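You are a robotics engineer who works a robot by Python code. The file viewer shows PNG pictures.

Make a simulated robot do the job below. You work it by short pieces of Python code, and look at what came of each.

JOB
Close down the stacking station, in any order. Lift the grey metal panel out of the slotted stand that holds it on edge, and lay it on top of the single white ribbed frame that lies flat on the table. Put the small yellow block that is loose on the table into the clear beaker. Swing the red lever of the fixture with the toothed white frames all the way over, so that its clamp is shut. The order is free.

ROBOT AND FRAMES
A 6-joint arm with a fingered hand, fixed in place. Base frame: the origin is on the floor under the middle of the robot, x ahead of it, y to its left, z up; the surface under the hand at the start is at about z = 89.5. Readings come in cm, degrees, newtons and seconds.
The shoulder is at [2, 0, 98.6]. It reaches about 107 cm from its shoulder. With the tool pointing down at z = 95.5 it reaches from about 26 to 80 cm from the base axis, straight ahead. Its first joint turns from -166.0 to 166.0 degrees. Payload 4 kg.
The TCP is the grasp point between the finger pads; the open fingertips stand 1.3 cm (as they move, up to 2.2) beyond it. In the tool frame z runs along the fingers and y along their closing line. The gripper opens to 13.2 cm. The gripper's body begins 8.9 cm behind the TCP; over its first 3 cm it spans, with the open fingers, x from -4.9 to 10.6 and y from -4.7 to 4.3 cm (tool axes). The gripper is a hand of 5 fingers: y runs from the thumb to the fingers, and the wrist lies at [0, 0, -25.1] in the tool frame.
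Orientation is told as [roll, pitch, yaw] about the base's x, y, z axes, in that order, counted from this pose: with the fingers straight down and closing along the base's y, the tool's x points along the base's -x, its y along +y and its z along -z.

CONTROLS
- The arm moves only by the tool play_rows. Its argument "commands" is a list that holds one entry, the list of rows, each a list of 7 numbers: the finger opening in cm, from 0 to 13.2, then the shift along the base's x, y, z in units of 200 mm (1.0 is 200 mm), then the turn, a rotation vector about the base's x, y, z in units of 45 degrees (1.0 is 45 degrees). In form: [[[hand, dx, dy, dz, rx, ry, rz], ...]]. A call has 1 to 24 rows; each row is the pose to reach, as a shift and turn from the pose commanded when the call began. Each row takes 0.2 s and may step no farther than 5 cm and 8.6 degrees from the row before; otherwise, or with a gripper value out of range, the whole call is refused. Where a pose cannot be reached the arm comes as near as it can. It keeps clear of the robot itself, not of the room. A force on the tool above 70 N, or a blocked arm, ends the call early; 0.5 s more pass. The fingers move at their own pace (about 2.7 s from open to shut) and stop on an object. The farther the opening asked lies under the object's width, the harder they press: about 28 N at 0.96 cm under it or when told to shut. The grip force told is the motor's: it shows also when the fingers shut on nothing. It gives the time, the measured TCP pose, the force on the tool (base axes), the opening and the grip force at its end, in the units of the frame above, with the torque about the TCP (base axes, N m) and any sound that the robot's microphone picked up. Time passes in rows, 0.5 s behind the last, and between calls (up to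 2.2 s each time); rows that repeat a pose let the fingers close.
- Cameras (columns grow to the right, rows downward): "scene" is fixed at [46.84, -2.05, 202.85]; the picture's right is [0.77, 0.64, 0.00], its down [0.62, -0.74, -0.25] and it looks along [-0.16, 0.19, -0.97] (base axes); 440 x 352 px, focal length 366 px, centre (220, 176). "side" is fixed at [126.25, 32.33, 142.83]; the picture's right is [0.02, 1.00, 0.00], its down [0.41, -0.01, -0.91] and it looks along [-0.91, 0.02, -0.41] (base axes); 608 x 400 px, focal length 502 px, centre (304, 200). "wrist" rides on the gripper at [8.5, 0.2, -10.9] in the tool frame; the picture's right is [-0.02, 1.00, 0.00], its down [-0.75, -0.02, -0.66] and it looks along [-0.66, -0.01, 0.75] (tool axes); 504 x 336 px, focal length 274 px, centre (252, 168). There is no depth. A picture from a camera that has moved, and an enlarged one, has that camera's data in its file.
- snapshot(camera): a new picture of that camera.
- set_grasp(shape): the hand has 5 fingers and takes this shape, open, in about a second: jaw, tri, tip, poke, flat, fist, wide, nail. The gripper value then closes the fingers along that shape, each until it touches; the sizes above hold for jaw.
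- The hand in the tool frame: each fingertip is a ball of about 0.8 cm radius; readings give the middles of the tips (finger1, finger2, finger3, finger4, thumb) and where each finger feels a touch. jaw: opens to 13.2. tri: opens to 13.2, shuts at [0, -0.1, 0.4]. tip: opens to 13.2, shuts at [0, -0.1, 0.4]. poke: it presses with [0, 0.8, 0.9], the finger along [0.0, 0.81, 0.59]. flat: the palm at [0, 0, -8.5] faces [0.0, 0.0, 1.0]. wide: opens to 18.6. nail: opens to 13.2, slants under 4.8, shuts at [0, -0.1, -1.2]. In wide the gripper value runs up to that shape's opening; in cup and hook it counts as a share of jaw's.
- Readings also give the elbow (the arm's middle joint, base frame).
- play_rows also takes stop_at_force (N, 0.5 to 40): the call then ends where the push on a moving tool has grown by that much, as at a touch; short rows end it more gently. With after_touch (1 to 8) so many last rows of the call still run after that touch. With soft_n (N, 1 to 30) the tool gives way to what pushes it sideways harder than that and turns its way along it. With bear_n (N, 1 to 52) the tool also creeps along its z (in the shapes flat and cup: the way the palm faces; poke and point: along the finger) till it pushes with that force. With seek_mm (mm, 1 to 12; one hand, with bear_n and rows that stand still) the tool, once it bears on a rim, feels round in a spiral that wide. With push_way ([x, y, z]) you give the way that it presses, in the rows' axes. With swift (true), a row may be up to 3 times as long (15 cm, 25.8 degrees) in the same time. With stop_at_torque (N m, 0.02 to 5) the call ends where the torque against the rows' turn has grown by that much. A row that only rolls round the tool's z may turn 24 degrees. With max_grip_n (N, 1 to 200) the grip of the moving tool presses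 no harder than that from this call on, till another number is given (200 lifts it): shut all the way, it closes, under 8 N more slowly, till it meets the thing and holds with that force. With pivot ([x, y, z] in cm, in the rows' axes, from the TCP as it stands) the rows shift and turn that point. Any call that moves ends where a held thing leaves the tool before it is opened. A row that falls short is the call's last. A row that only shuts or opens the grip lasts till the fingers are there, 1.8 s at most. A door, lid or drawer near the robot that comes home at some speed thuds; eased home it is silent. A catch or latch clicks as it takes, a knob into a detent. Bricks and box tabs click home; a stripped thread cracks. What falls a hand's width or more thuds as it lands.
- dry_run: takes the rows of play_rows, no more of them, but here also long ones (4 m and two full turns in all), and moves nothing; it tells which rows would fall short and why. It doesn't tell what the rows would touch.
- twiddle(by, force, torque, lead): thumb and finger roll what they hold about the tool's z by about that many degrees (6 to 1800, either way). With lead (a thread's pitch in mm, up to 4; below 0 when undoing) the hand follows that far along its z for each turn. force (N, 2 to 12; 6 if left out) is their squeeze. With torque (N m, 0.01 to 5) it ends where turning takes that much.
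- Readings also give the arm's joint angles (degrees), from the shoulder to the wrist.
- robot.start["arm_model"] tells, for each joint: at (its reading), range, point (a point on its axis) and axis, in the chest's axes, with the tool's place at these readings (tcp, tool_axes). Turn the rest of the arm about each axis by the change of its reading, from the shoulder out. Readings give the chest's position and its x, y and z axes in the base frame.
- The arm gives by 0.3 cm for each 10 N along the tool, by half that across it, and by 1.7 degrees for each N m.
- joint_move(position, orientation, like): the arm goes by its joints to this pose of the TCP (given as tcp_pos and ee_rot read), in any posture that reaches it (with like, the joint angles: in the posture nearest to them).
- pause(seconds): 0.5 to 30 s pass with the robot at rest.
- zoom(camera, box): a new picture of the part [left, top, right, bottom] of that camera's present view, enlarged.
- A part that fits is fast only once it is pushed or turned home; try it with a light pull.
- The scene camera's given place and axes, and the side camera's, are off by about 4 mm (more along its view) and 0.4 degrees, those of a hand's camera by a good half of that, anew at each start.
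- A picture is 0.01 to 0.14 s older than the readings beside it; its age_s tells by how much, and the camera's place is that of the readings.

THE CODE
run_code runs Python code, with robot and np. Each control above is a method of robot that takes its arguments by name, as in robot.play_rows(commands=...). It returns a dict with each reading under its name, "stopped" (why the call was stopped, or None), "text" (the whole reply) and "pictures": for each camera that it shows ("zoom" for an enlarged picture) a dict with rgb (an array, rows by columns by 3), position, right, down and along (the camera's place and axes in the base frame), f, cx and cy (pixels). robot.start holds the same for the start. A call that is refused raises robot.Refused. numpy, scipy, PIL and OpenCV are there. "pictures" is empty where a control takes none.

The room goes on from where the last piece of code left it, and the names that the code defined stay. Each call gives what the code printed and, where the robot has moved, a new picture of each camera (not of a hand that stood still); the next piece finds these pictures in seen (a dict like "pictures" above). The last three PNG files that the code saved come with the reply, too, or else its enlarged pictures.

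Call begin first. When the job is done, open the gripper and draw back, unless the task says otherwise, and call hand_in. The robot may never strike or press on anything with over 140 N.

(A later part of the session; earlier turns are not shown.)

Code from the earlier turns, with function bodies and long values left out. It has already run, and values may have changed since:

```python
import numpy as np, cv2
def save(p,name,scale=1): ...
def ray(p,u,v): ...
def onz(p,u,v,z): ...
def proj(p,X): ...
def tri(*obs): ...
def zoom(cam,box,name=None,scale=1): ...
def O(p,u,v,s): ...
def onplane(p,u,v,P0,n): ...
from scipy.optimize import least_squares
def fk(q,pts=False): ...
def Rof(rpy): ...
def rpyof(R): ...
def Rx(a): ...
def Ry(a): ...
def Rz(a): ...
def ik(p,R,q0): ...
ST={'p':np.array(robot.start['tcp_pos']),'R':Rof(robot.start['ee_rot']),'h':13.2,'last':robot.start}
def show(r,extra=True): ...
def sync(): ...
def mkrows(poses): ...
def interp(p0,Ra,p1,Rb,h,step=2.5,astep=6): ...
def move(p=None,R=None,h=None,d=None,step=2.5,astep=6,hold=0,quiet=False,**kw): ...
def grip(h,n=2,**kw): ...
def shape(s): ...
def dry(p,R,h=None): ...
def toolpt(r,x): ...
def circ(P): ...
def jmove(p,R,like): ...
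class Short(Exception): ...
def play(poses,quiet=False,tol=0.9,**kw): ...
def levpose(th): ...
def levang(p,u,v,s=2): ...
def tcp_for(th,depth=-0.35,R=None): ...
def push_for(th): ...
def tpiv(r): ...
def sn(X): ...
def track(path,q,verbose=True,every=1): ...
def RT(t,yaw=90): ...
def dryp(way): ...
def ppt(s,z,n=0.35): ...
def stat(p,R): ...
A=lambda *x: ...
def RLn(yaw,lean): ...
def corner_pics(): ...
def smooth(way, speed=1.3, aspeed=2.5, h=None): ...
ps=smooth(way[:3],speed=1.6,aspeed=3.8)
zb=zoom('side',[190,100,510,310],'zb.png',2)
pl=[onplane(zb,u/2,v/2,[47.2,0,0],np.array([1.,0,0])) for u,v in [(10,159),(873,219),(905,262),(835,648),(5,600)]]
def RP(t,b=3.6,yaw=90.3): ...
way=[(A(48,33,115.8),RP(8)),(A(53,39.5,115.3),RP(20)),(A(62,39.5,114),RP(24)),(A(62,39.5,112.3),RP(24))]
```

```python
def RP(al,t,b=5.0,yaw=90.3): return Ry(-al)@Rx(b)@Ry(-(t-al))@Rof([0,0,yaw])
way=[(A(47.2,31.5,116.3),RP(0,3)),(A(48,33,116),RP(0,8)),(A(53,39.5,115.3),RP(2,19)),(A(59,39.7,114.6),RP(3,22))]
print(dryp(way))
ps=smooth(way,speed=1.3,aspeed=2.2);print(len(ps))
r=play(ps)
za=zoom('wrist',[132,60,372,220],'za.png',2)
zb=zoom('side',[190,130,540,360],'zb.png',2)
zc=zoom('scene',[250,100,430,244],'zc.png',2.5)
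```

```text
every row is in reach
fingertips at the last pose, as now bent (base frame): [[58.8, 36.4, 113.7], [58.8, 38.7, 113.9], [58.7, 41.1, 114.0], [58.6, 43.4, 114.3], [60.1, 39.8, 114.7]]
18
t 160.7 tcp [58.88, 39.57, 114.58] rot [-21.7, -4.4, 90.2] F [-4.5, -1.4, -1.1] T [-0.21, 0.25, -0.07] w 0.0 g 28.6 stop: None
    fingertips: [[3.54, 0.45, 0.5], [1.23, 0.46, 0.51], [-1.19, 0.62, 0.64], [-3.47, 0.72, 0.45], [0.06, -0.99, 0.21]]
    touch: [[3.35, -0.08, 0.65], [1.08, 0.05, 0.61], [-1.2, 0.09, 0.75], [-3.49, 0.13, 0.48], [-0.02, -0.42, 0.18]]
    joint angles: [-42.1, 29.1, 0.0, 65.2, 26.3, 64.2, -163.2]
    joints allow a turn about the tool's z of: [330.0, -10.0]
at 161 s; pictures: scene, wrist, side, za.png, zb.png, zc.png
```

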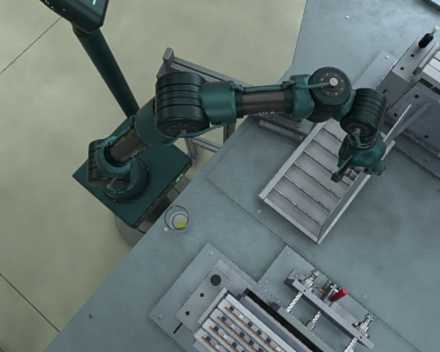

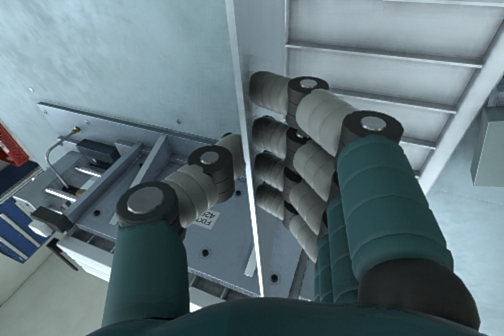

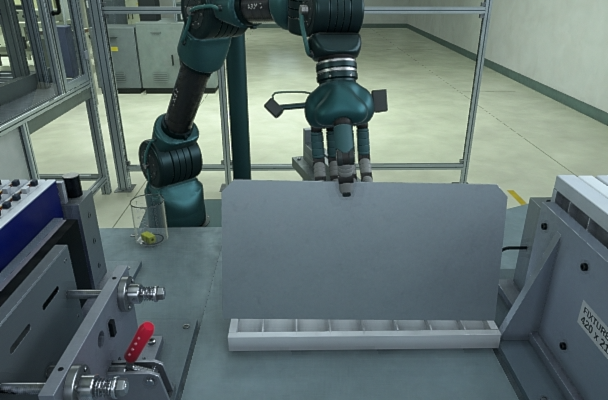

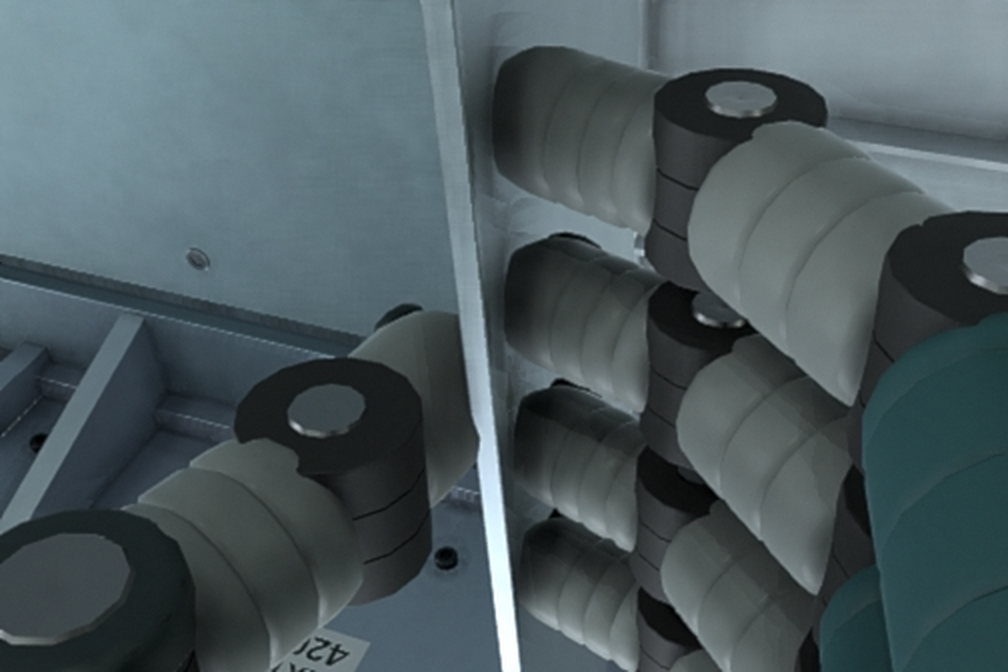

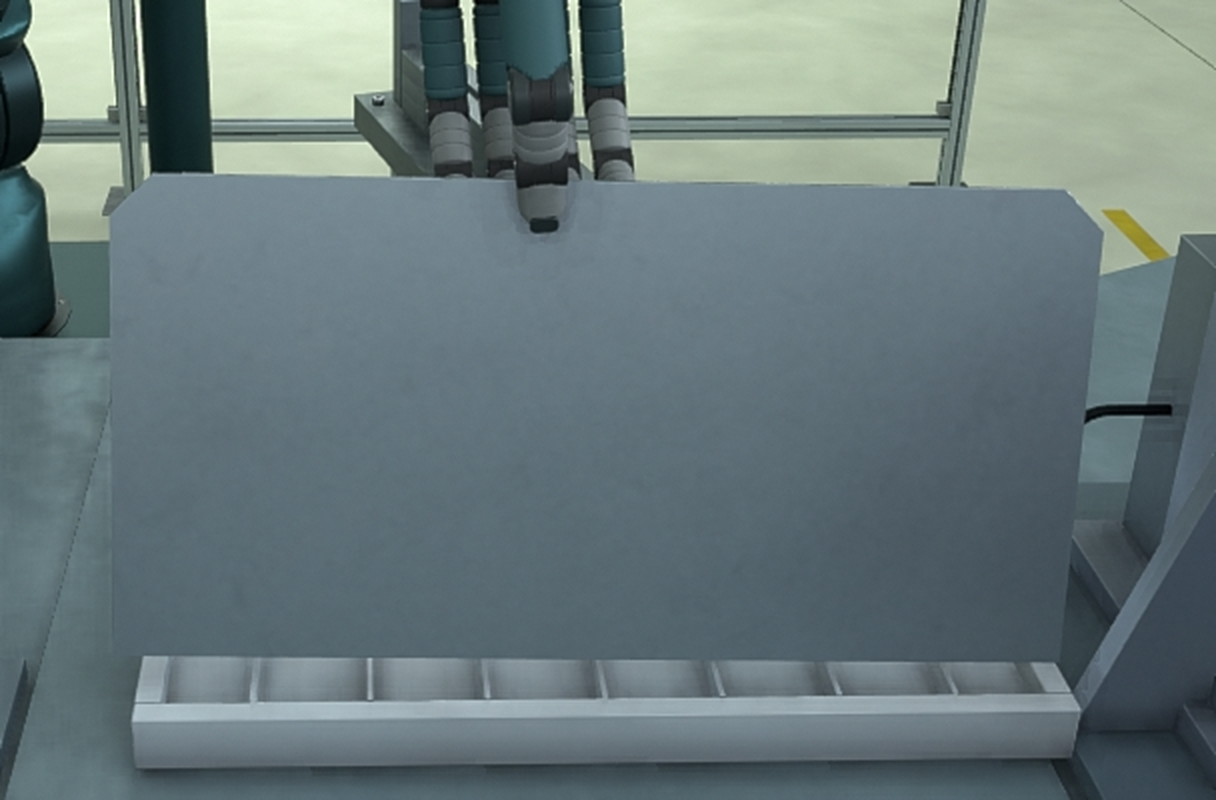

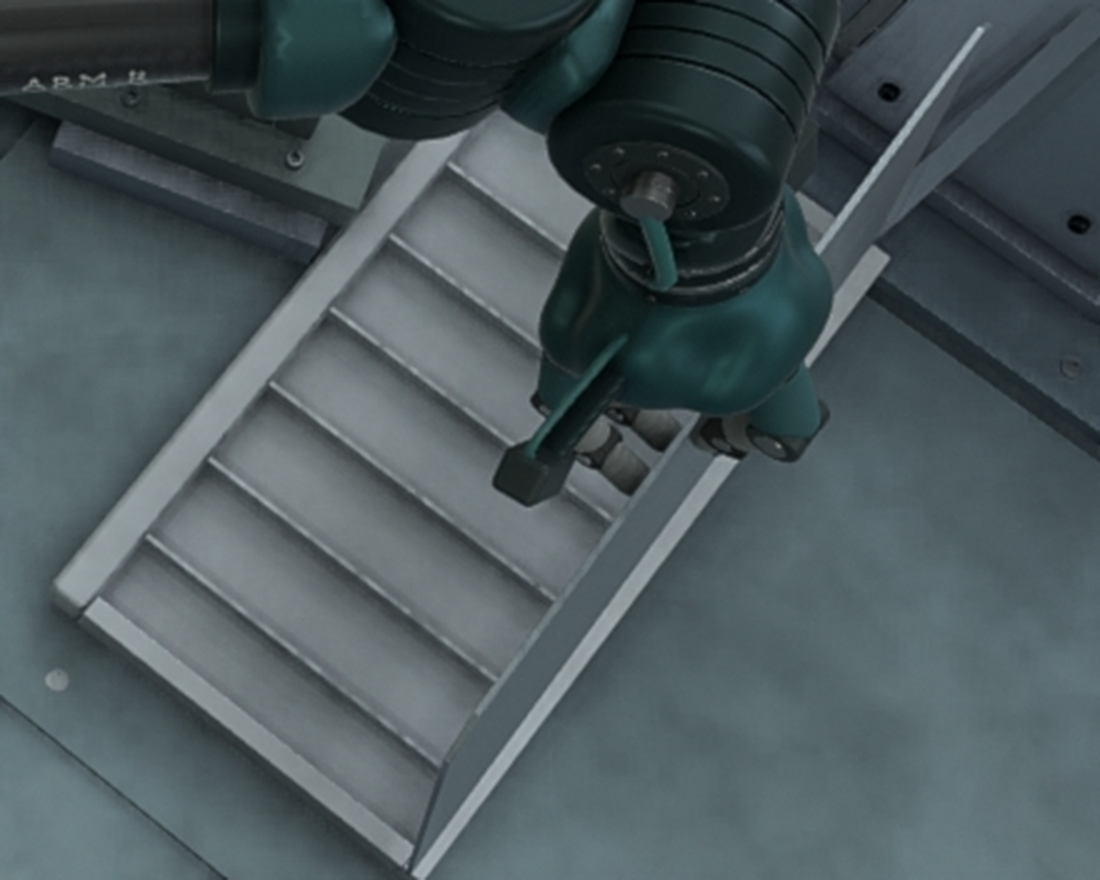

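```python
# panel model: u along length (+y), v from lower(far) edge toward the gripped edge
def pmodel(L=41.4,H=21.3,c=1.85):
    return {'bl':(-L/2,0),'br':(L/2,0),'cl':(-L/2,H-c),'cr':(L/2,H-c),'tl':(-L/2+c,H),'tr':(L/2-c,H)}
def pfit(obs,x0,free=False):
    def pts(x):
        m=pmodel(*x[6:8]) if free else pmodel()
        R=Rz(x[5])@Ry(-x[3])@Rx(x[4])
        return {k:x[:3]+R@np.array([0,u,v]) for k,(u,v) in m.items()}
    def res(x):
        P=pts(x);out=[]
        for k,p,u,v,s in obs:
            o,d=ray(p,u/s,v/s);e=P[k]-o;e=e-d*(e@d);out+=list(e)
        return out
    x0=np.array(list(x0)+([41.4,21.3] if free else []),float)
    s=least_squares(res,x0);print('fit',s.x.round(2),'rms',np.sqrt(np.mean(s.fun**2)).round(2))
    P=pts(s.x)
    for k in P: print('  ',k,P[k].round(2))
    return s.x,P
obs=[('tl',zb,153,174,2),('cl',zb,110,213,2),('tr',zb,1065,190,2),('cr',zb,1103,233,2),('br',zb,1060,662,2),('bl',zb,112,655,2),
     ('tl',zc,476,715,2.5),('cl',zc,443,765,2.5),('tr',zc,977,30,2.5)]
x,P=pfit(obs,[62,43,94,8,0,0]);x,P=pfit(obs,[62,43,94,8,0,0],True)
print('frame',tri(O(zc,889,258,2.5),O(zb,1080,710,2)),onz(zb,133/2,722/2,92.55))
```

```text
fit [64.06 42.02 94.84 14.67 -1.73  0.8 ] rms 0.15
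   bl [64.19 21.33 95.44]
   br [63.93 62.71 94.23]
   cl [ 59.26  21.85 114.25]
   cr [ 59.    63.23 113.04]
   tl [ 58.78  23.75 115.99]
   tr [ 58.54  61.43 114.88]
fit [63.62 42.09 94.6  13.75 -2.04  1.23 42.01 21.31] rms 0.06
   bl [63.89 21.09 95.33]
   br [63.34 63.08 93.88]
   cl [ 59.25  21.69 114.22]
   cr [ 58.71  63.67 112.77]
   tl [ 58.79  23.59 115.95]
   tr [ 58.29  61.88 114.63]
frame (array([64.63, 63.88, 92.37]), [0.16, 0.16]) [65.0130668  21.92057564 92.55      ]
at 161 s; pictures: none, as the robot has not moved
```

```python
B=6.8
r=move([59.1,40.1,114.0],RP(10,22,B,90.0),step=0.4,astep=0.7,hold=1,quiet=True)
r=move([59.1,40.1,112.2],step=0.2,hold=1,stop_at_force=5)
zb=zoom('side',[190,140,540,370],'zb.png',2)
zc=zoom('scene',[250,106,430,250],'zc.png',2.5)
za=zoom('side',[215,305,315,371],'za.png',1.5)
```

```text
t 164.0 tcp [59.03, 40.22, 112.46] rot [-21.6, -6.1, 90.4] F [-8.4, -3.5, 10.5] T [-0.33, 0.16, -0.09] w 0.0 g 28.1 stop: stopped in row 9: the force on the tool changed by as much as was asked; the commanded pose now lies on the row's line, as far along as the tool got
    fingertips: [[3.54, 0.45, 0.5], [1.2, 0.63, 0.53], [-1.19, 0.62, 0.64], [-3.46, 0.59, 0.31], [0.06, -0.99, 0.21]]
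    touch: [[3.39, 0.01, 0.65], [1.07, -0.01, 0.6], [-1.26, 0.14, 0.75], [-3.49, 0.12, 0.57], [0.05, -0.3, 0.2]]
    joint angles: [-41.0, 28.5, 0.0, 69.3, 19.6, 60.3, -157.2]
    joints allow a turn about the tool's z of: [320.0, -10.0]
    stopped in row 9: the force on the tool changed by as much as was asked; the commanded pose now lies on the row's line, as far along as the tool got
at 164 s; pictures: scene, wrist, side, zb.png, zc.png, za.png
```

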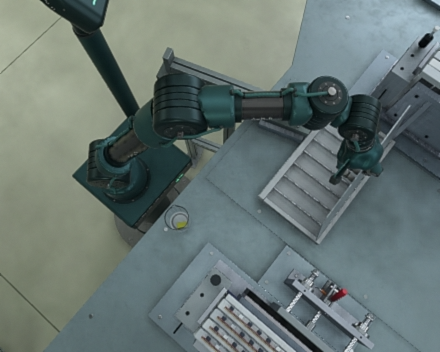

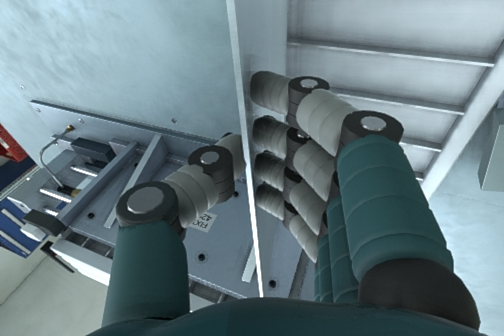

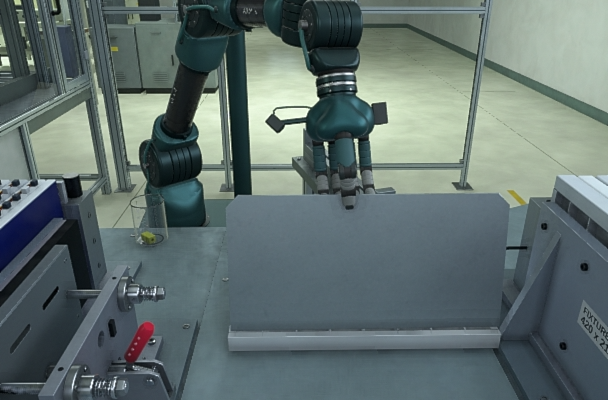

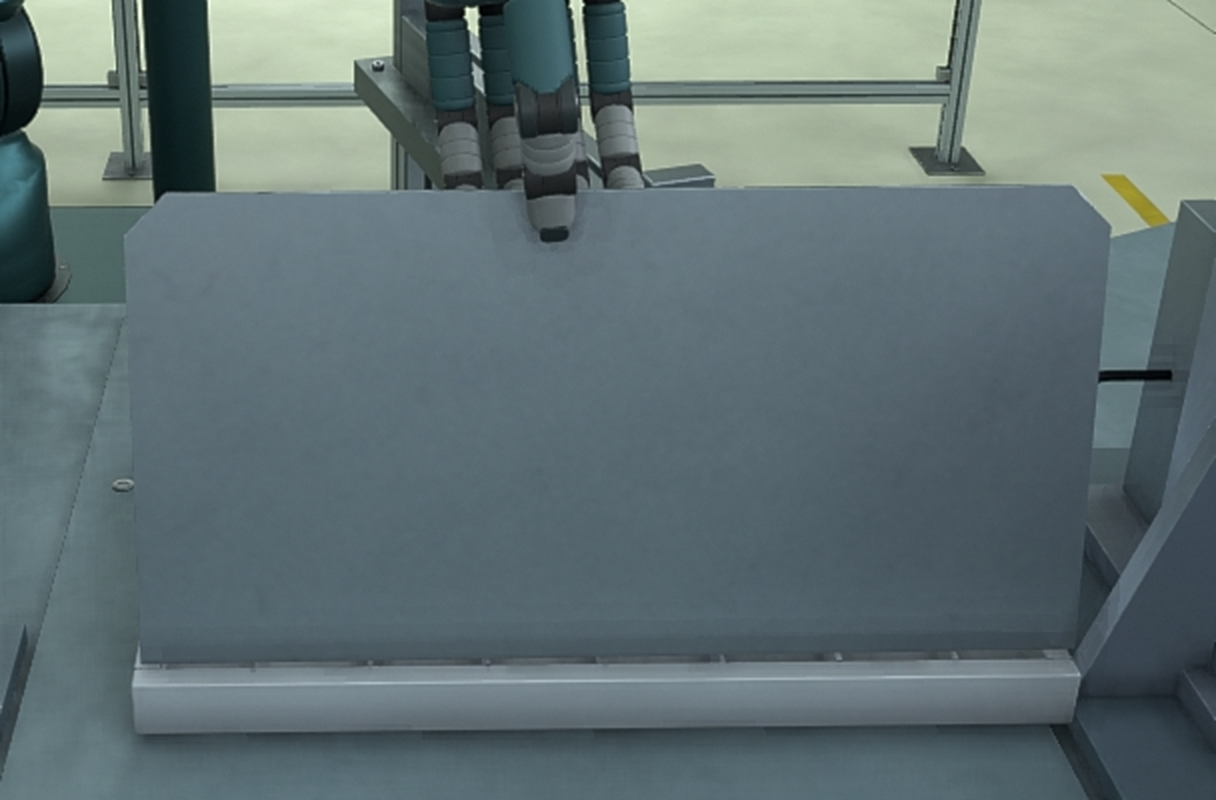

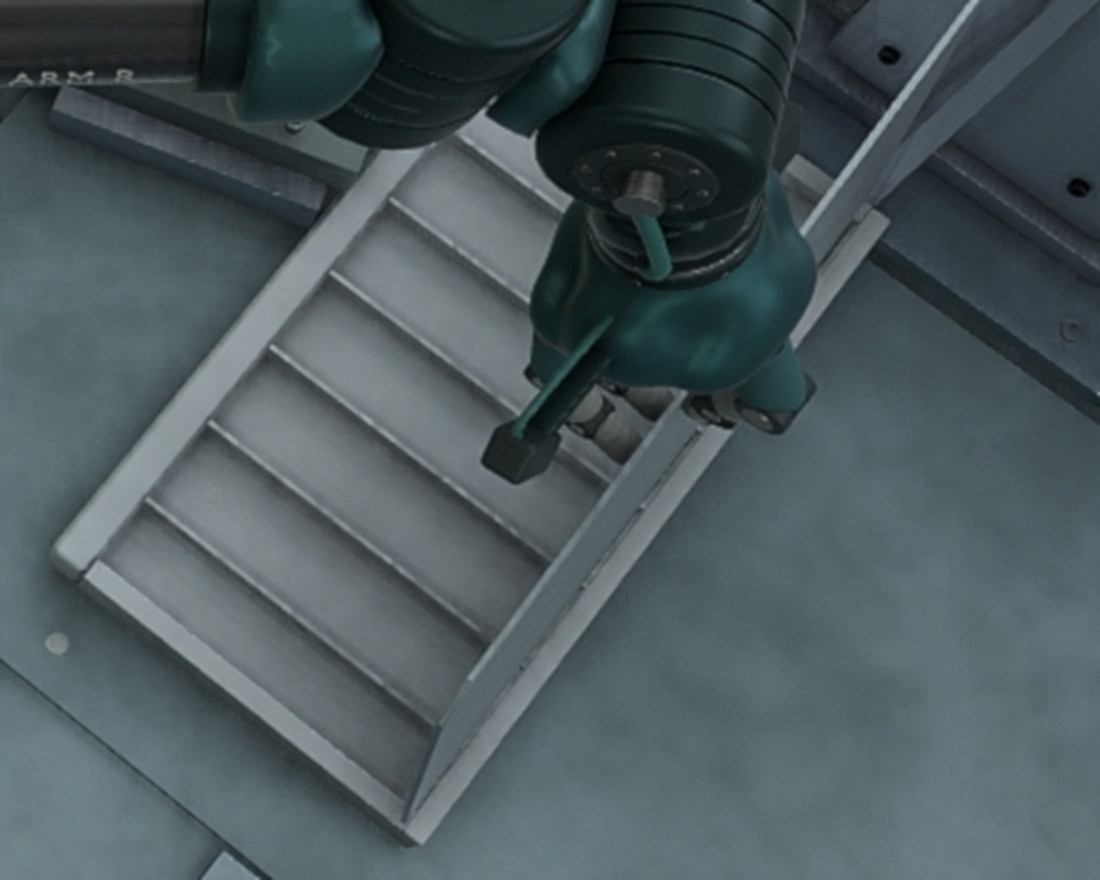

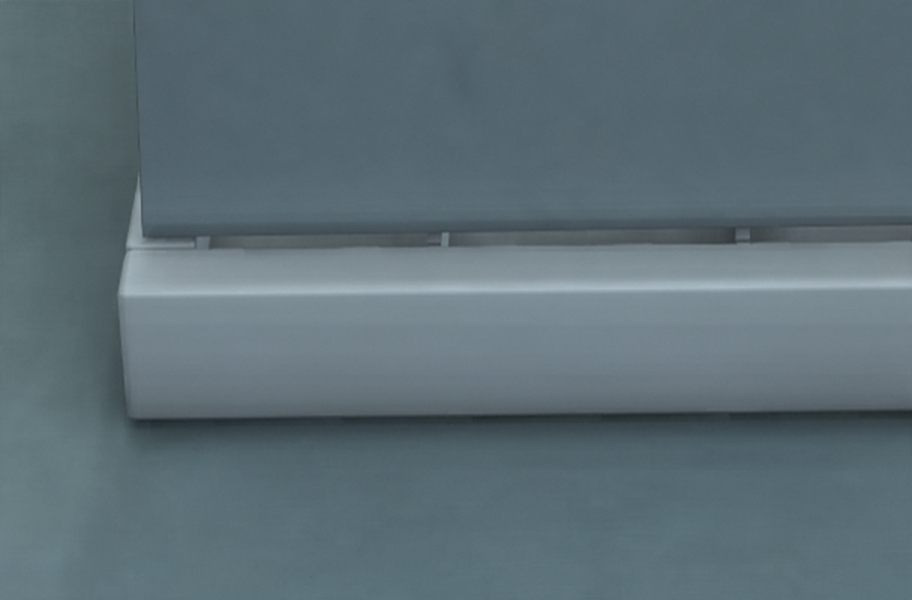

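```python
Rk=RP(10,22,B,90.0)
p0=ST['p'].copy()
ps=smooth([(p0+[0,0,0.9],Rk),(p0+[1.25,-0.2,0.9],Rk)],speed=0.35,aspeed=1)
r=play(ps+[ps[-1]]*2,quiet=True)
r=move(p0+[1.25,-0.2,-0.2],step=0.15,hold=1,stop_at_force=5)
zb=zoom('side',[190,140,540,370],'zb.png',2)
zc=zoom('scene',[250,100,440,252],'zc.png',2.5)
za=zoom('side',[215,305,315,371],'za.png',1.5)
```

```text
t 168.5 tcp [60.32, 39.96, 112.65] rot [-22.1, -6.8, 91.5] F [-5.1, -3.0, 1.0] T [-0.26, 0.22, 0.0] w 0.0 g 27.5 stop: stopped in row 8: the force on the tool changed by as much as was asked; the commanded pose now lies on the row's line, as far along as the tool got
    fingertips: [[3.41, 0.56, 0.56], [1.2, 0.63, 0.53], [-1.3, 0.71, 0.64], [-3.48, 0.73, 0.44], [0.06, -0.99, 0.21]]
    touch: [[3.44, 0.01, 0.69], [1.02, -0.01, 0.6], [-1.18, 0.05, 0.76], [-3.48, 0.24, 0.51], [0.0, -0.33, 0.17]]
    joint angles: [-39.4, 29.1, 0.0, 68.4, 16.7, 59.9, -157.0]
    joints allow a turn about the tool's z of: [320.0, -10.0]
    stopped in row 8: the force on the tool changed by as much as was asked; the commanded pose now lies on the row's line, as far along as the tool got
at 168 s; pictures: scene, wrist, side, zb.png, zc.png, za.png
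```

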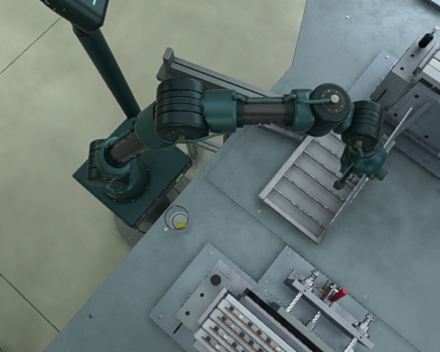

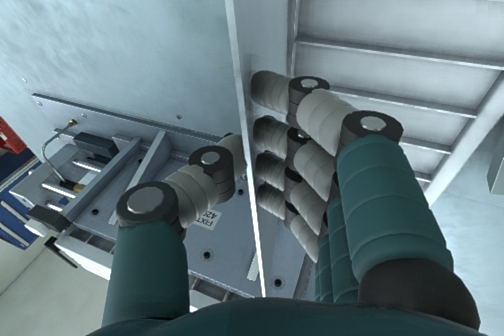

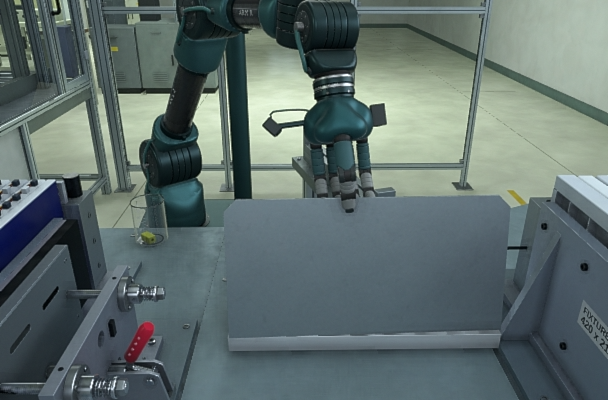

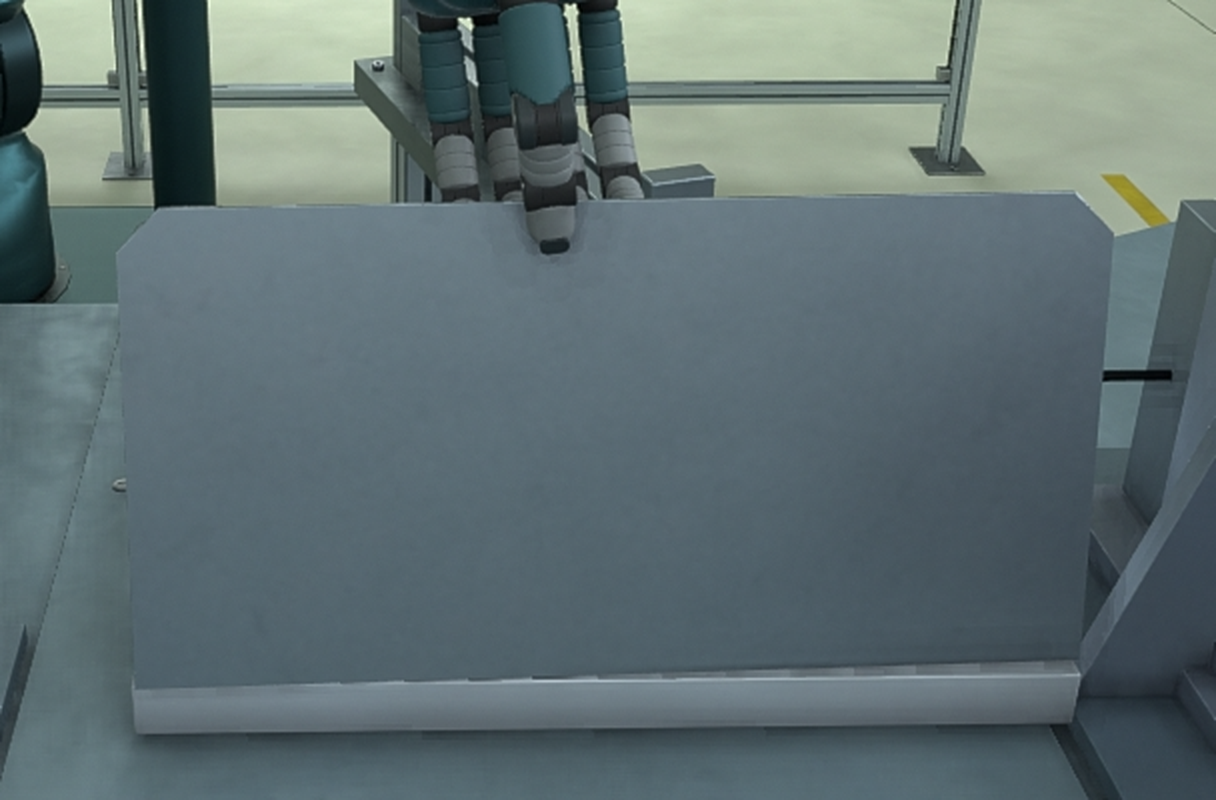

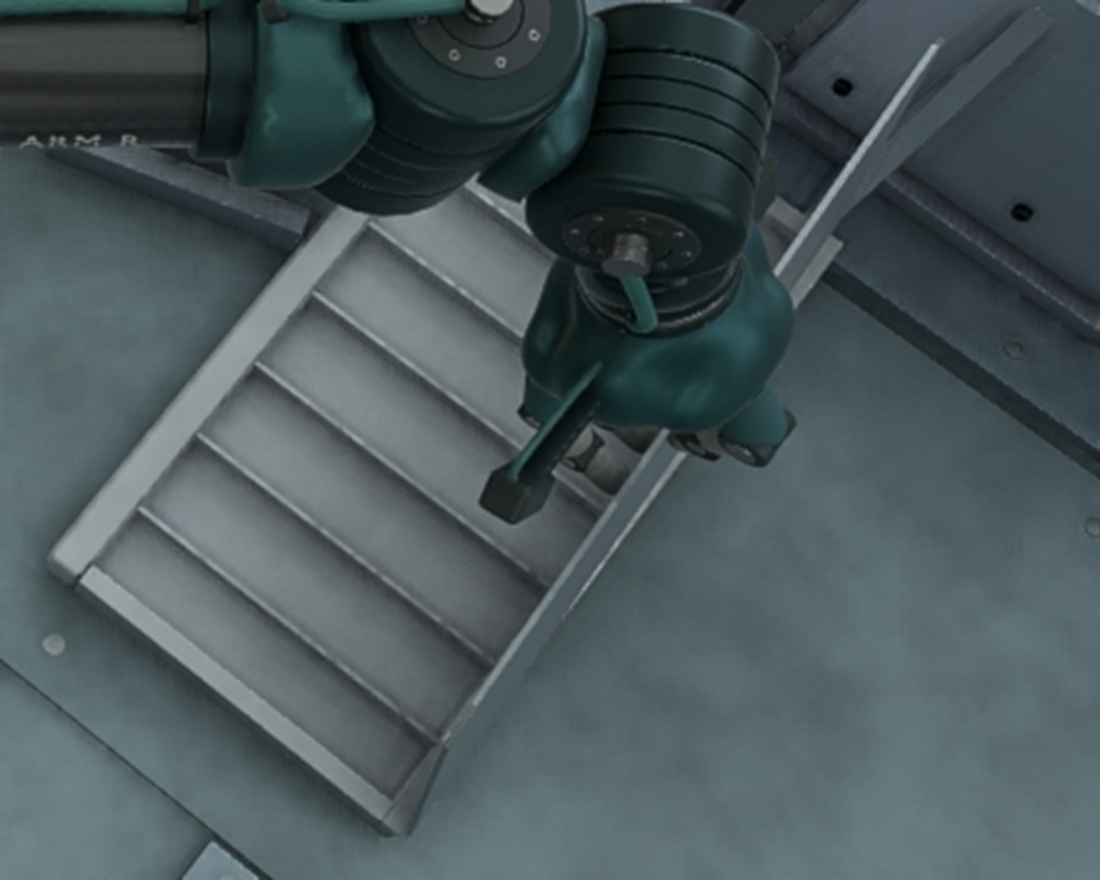

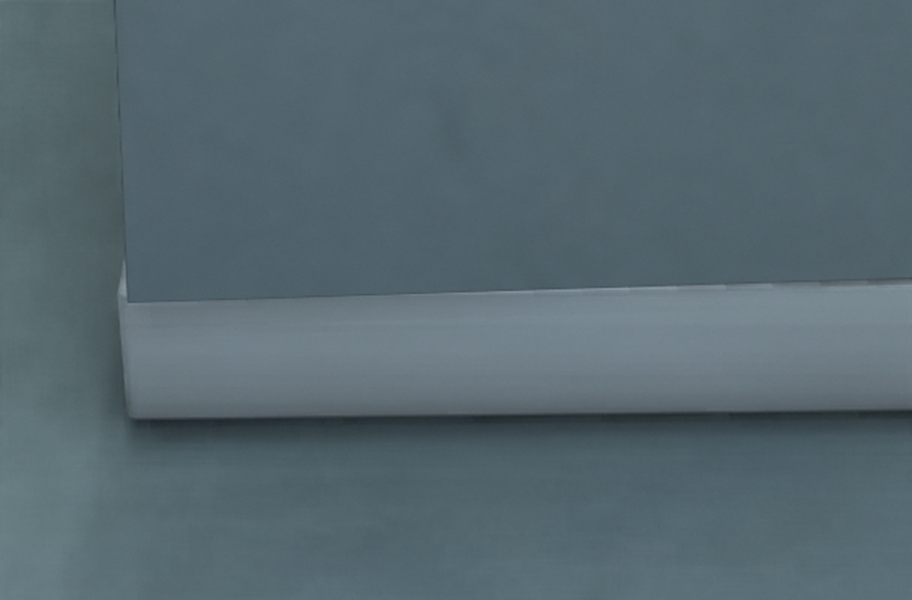

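```python
p0=ST['p'].copy();R1=ST['R'].copy();Rk=Rz(-1.3)@Rx(-0.3)@R1
ps=smooth([(p0+[0,0,0.7],R1),(p0+[-0.5,0.05,0.7],Rk),(p0+[-0.5,0.05,0.35],Rk)],speed=0.3,aspeed=0.5)
r=play(ps+[ps[-1]]*2)
r=move(d=[0,0,-0.5],step=0.12,hold=3)
zb=zoom('side',[190,140,540,370],'zb.png',2)
zc=zoom('scene',[250,100,440,252],'zc.png',2.5)
za=zoom('side',[215,305,515,371],'za.png',2)
```

```text
t 170.7 tcp [59.86, 40.03, 112.86] rot [-22.0, -6.9, 90.3] F [-3.1, -1.8, -0.5] T [-0.28, 0.23, 0.03] w 0.0 g 27.6 stop: None
    mean force: [-4.01, -1.33, -0.02]
    fingertips: [[3.41, 0.56, 0.56], [1.2, 0.63, 0.53], [-1.3, 0.71, 0.64], [-3.49, 0.66, 0.5], [0.06, -0.99, 0.21]]
    touch: [[3.44, -0.03, 0.66], [1.13, -0.02, 0.61], [-1.24, 0.09, 0.75], [-3.52, 0.26, 0.6], [0.01, -0.31, 0.17]]
    joint angles: [-40.1, 28.8, 0.0, 68.4, 18.3, 60.3, -156.6]
    joints allow a turn about the tool's z of: [330.0, -10.0]
t 172.4 tcp [59.79, 40.05, 112.6] rot [-22.0, -6.9, 90.3] F [-5.2, -4.7, 2.7] T [-0.29, 0.2, -0.05] w 0.0 g 27.5 stop: None
    mean force: [-5.28, -3.94, 3.59]
    fingertips: [[3.47, 0.67, 0.58], [1.2, 0.63, 0.53], [-1.3, 0.71, 0.64], [-3.55, 0.63, 0.42], [0.06, -0.99, 0.21]]
    touch: [[3.36, -0.04, 0.72], [1.08, -0.08, 0.61], [-1.15, 0.17, 0.69], [-3.52, 0.17, 0.49], [0.0, -0.27, 0.19]]
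    joint angles: [-40.1, 28.8, 0.0, 69.1, 18.1, 59.7, -156.2]
    joints allow a turn about the tool's z of: [320.0, -10.0]
at 172 s; pictures: scene, wrist, side, zb.png, zc.png, za.png
```

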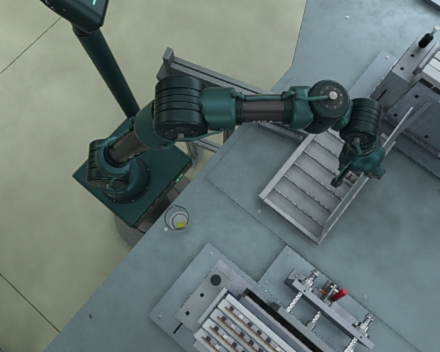

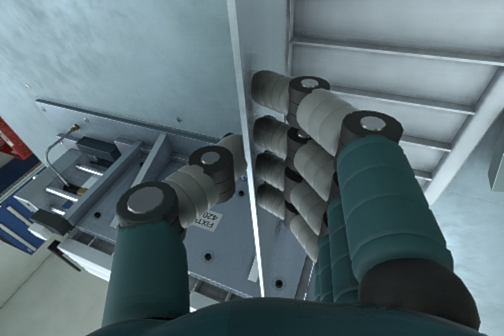

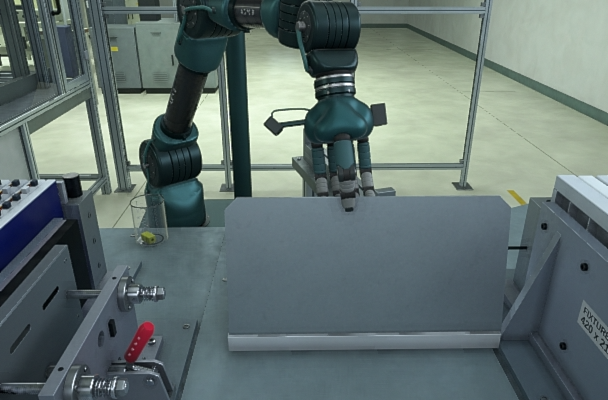

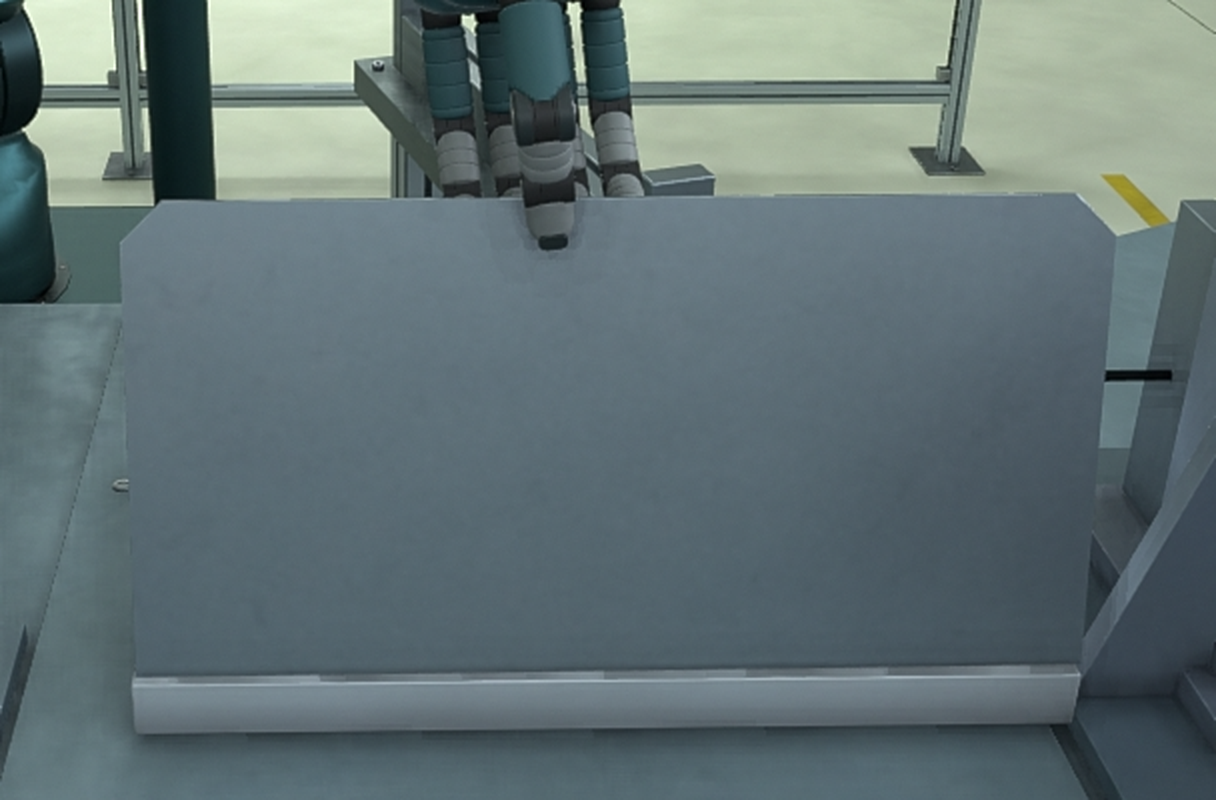

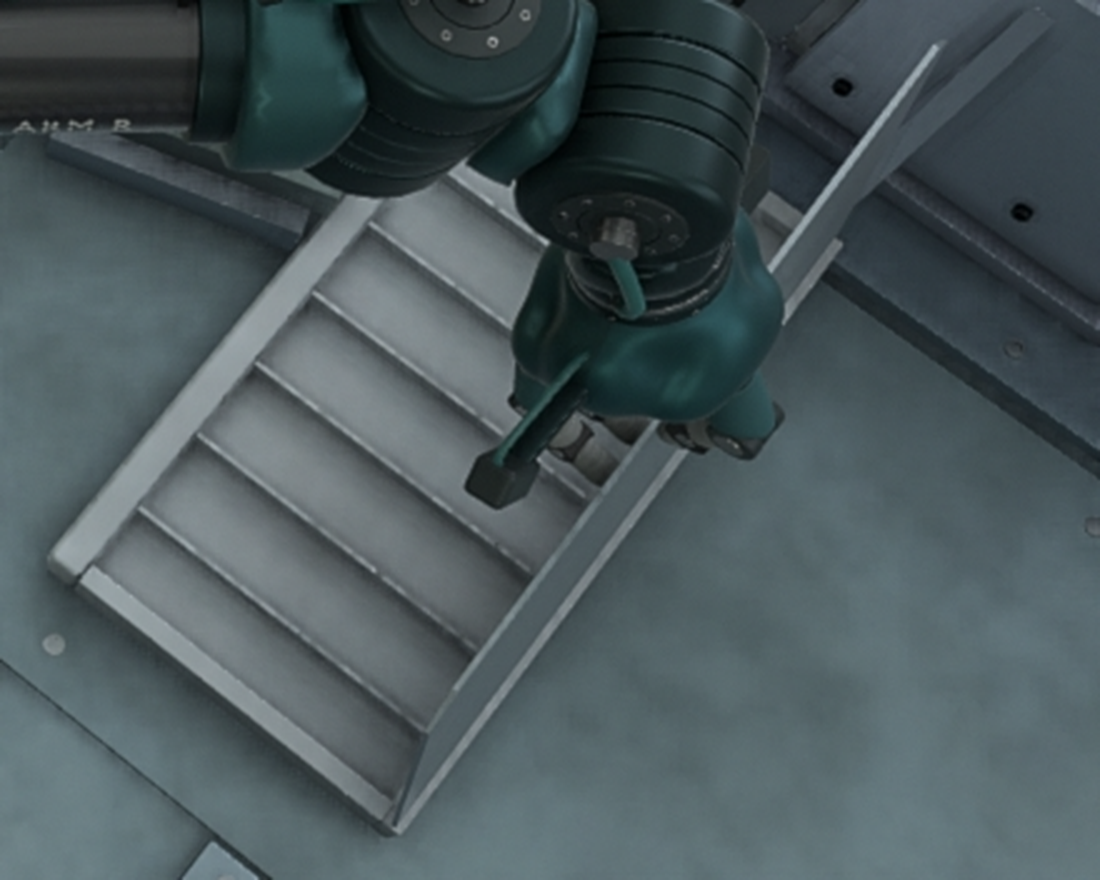

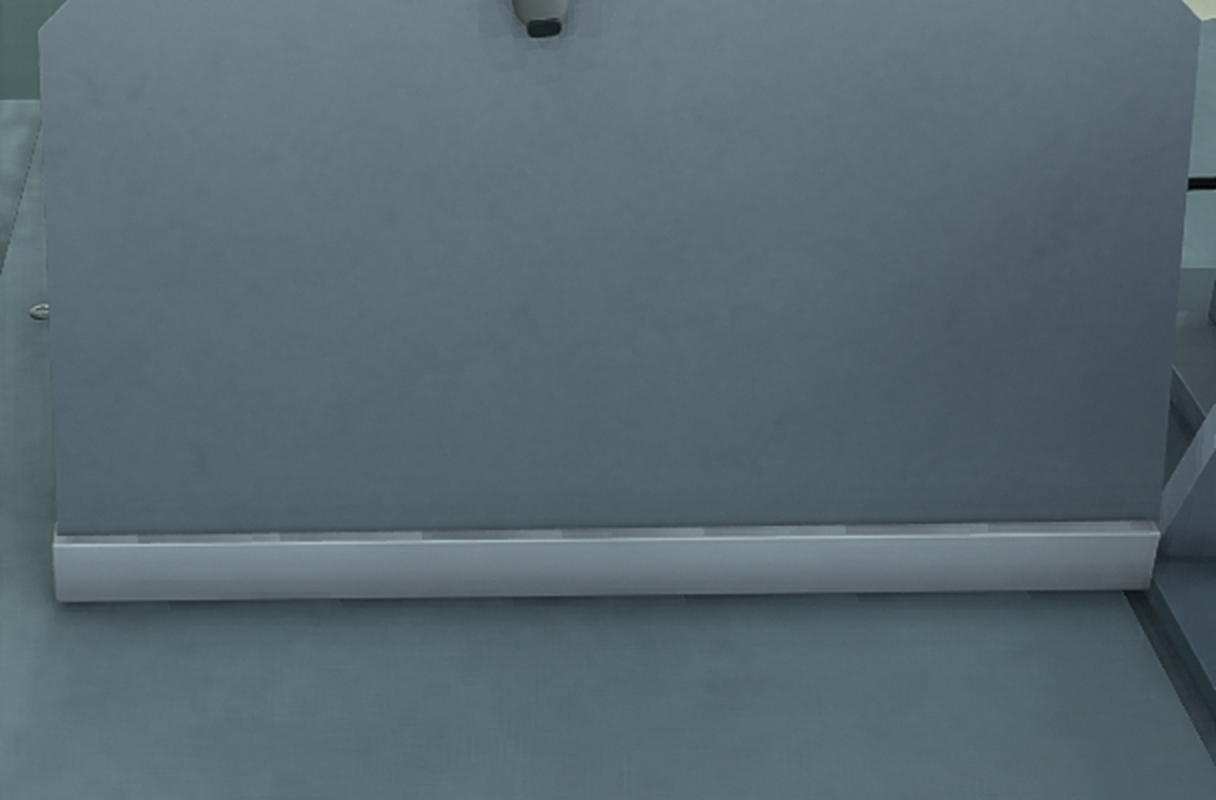

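```python
HG=A(63.85,40,92.55);al0=11.0;t0=22.0
Rs0=ST['R'].copy();pin=A(0,-0.2,0.4);Pp0=ST['p']+Rs0@pin
sched=lambda al: np.interp(al,[11,30,50,65,76],[22,29,37,42,45])
def piv(al,t=None,dr=0.0):
    t=sched(al) if t is None else t
    drel=(al-t)-(al0-t0)
    # rotation about the fingertip row (tool x, pointing to -y)
    Rrel=Rs0@Rx(-drel)
    Rg=Ry(-(al-al0));R=Rg@Rrel
    v=Pp0-HG;v=v*(1+dr/np.linalg.norm(v))
    return HG+Rg@v-R@pin,R
for al in (11,30,45,60,76):
    p,R=piv(al);print(al,p.round(2),rpyof(R).round(1))
print(dryp([piv(a) for a in (20,30,45,60,76)]))
als=[11.5,12.5]+list(np.arange(14,44,2.))+[43.8,44.6,45,45,45]
r=play([(*piv(a,dr=0.1*min(1,(a-11)/20)),0) for a in als])
zb=zoom('side',[190,160,540,390],'zb.png',2)
zc=zoom('scene',[250,100,440,252],'zc.png',2.5)
za=zoom('wrist',[132,60,372,220],'za.png',2)
```

```text
11 [ 59.82  40.01 112.5 ] [-22.1  -6.5  90.2]
30 [ 53.59  40.   110.18] [-29.2  -6.1  92.3]
45 [ 49.4   40.   106.99] [-35.3  -5.3  93.8]
60 [ 46.18  40.   102.83] [-40.6  -4.1  95. ]
76 [44.05 39.99 97.65] [-45.2  -2.6  96. ]
every row is in reach
fingertips at the last pose, as now bent (base frame): [[44.5, 36.6, 96.6], [44.2, 38.9, 96.8], [43.9, 41.3, 96.8], [43.5, 43.5, 97.0], [45.0, 40.1, 98.1]]
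t 176.9 tcp [49.05, 39.95, 107.32] rot [-35.4, -5.8, 94.3] F [-12.9, -3.5, 10.5] T [0.02, 0.05, 0.02] w 0.0 g 27.8 stop: None
    mean force: [-12.44, -3.77, 11.1]
    fingertips: [[3.49, 0.53, 0.6], [1.2, 0.63, 0.53], [-1.24, 0.49, 0.62], [-3.55, 0.74, 0.4], [-0.03, -0.84, 0.16]]
    touch: [[3.43, -0.02, 0.54], [1.12, -0.04, 0.32], [-1.14, 0.11, 0.59], [-3.54, 0.24, 0.44], [0.01, -0.15, 0.26]]
    joint angles: [-52.6, 16.3, 0.0, 102.5, 25.8, 29.7, -149.0]
    joints allow a turn about the tool's z of: [320.0, -20.0]
at 177 s; pictures: scene, wrist, side, zb.png, zc.png, za.png
```

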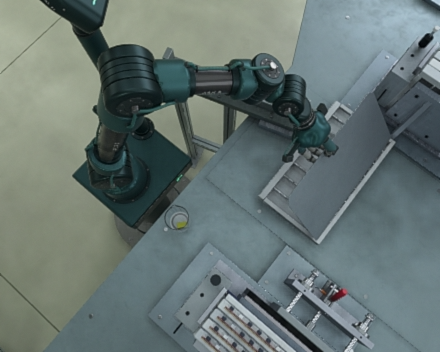

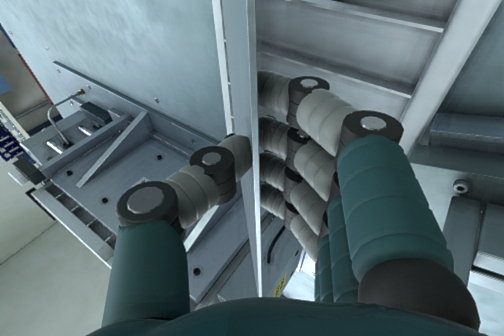

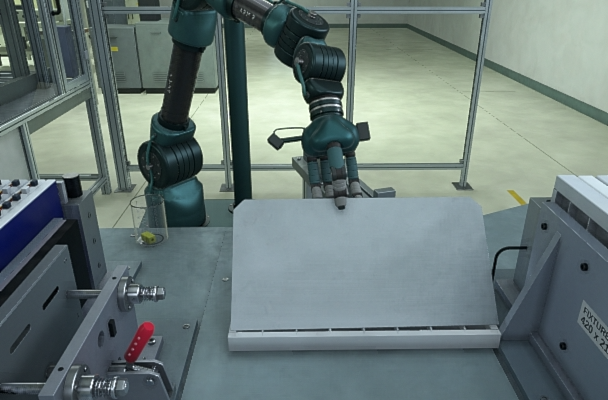

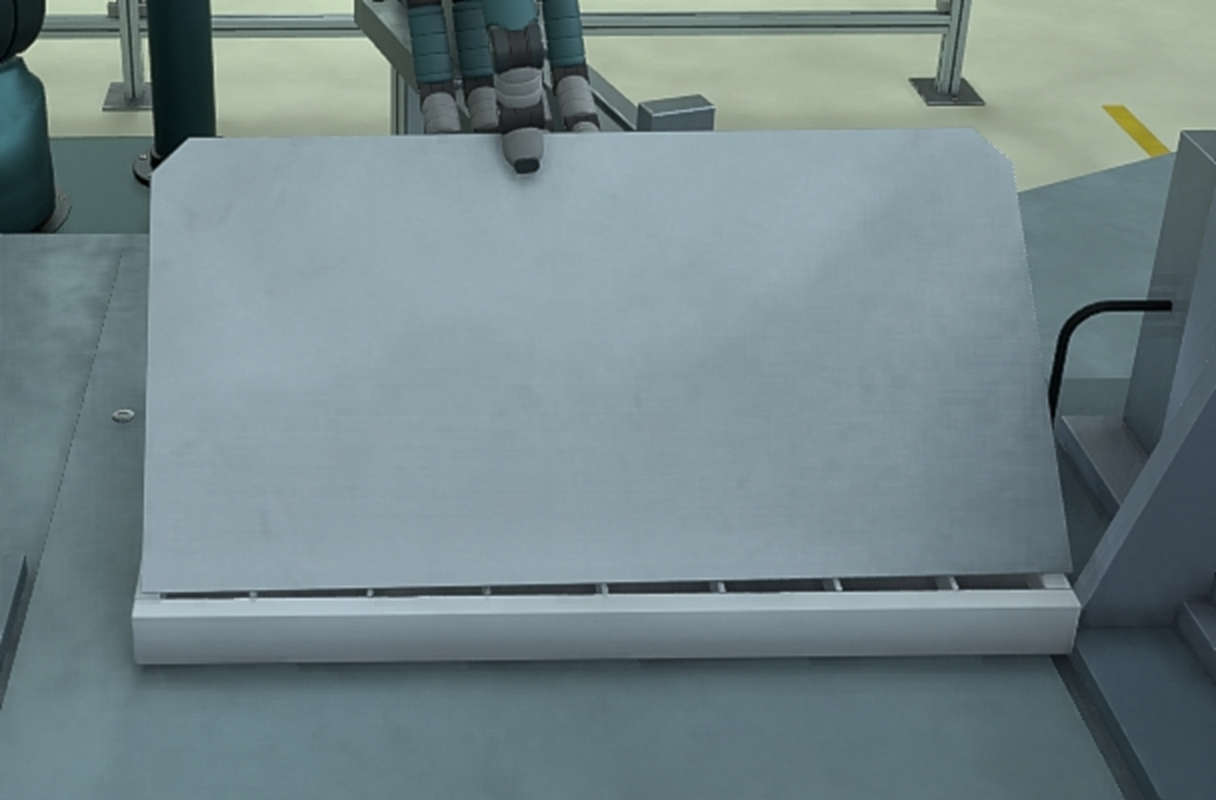

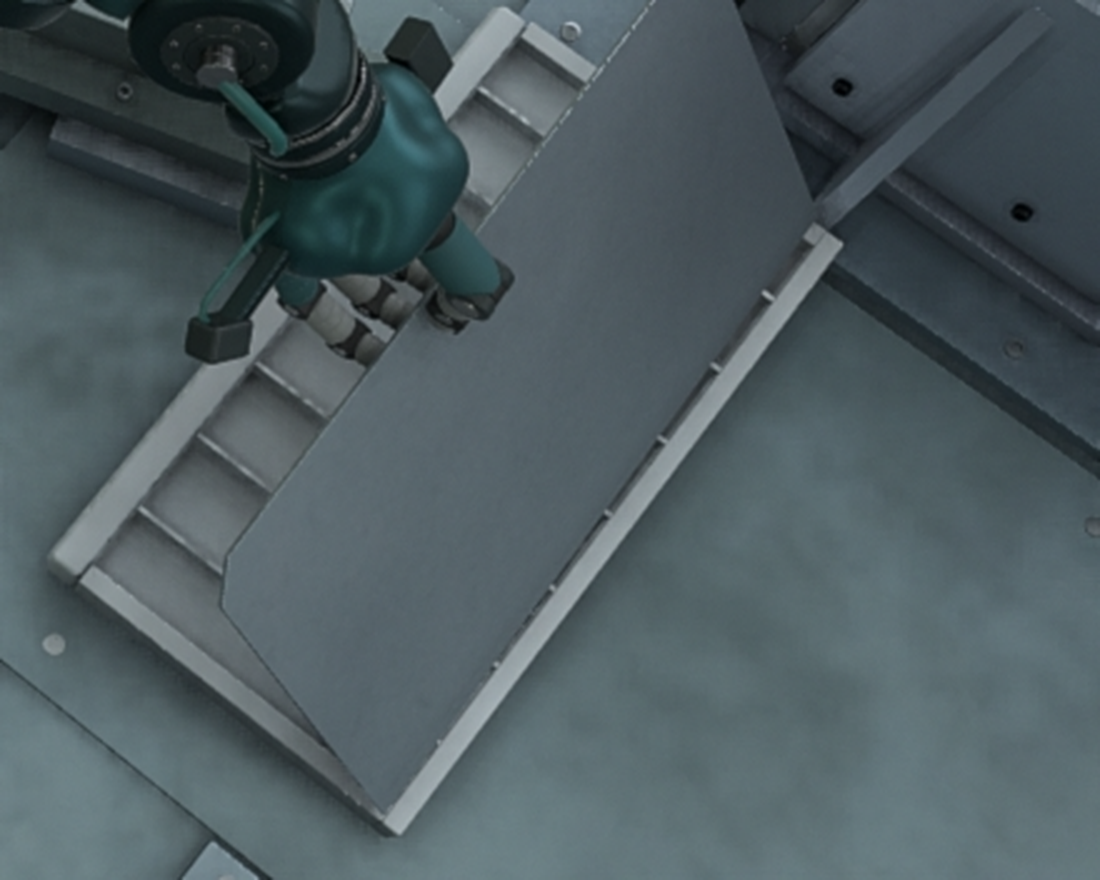

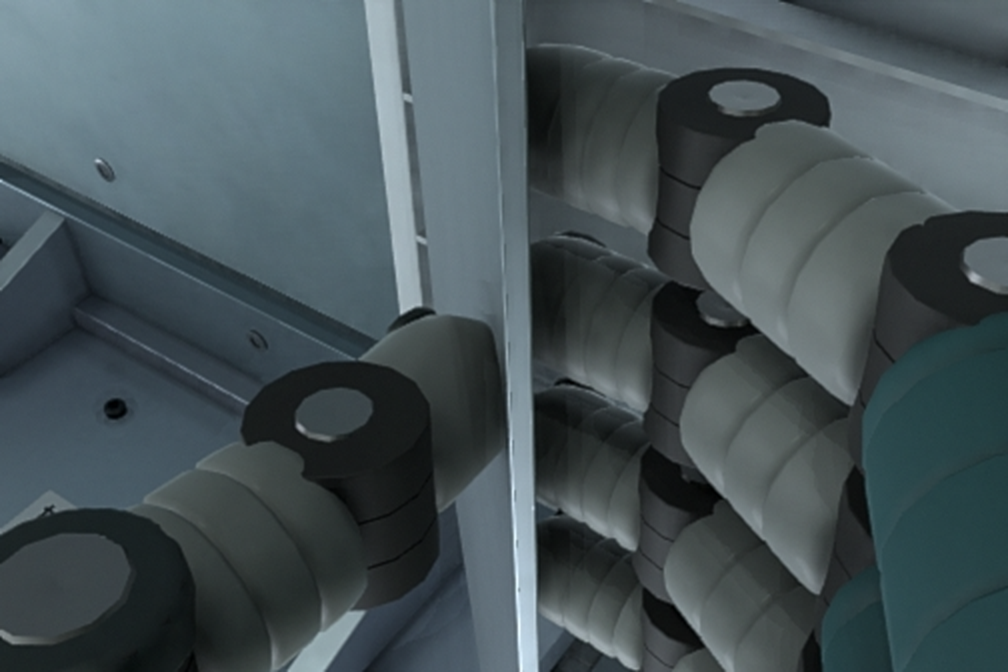

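```python
def pmodel(L=42.0,H=21.3,c=1.85):
    return {'bl':(-L/2,0),'br':(L/2,0),'cl':(-L/2,H-c),'cr':(L/2,H-c),'tl':(-L/2+c,H),'tr':(L/2-c,H)}
obs=[('tl',zb,188,139,2),('cl',zb,151,175,2),('tr',zb,975,128,2),('cr',zb,1013,163,2),('br',zb,1071,571,2),('bl',zb,141,593,2),
     ('tl',zc,226,556,2.5),('cl',zc,220,604,2.5),('bl',zc,386,811,2.5),('br',zc,821,215,2.5)]
x,P=pfit(obs,[62,43,93,45,0,0])
r=ST['last'];Rm=Rof(r['ee_rot'])
a=Rm.T@(P['tl']-r['tcp_pos']);b=Rm.T@(P['tr']-r['tcp_pos'])
for xx in (3.5,0,-3.5):
    print(xx,(a+(b-a)*(xx-a[0])/(b[0]-a[0])).round(2))
```

```text
fit [63.09 43.33 92.81 43.89 -0.28  1.44] rms 0.16
   bl [63.55 22.34 92.89]
   br [62.64 64.33 92.74]
   cl [ 50.07  22.1  106.9 ]
   cr [ 49.15  64.09 106.75]
   tl [ 48.74  23.92 108.23]
   tr [ 47.91  62.21 108.09]
3.5 [ 3.5  -0.02 -1.49]
0 [ 0.    0.04 -1.08]
-3.5 [-3.5   0.1  -0.67]
at 177 s; pictures: none, as the robot has not moved
```

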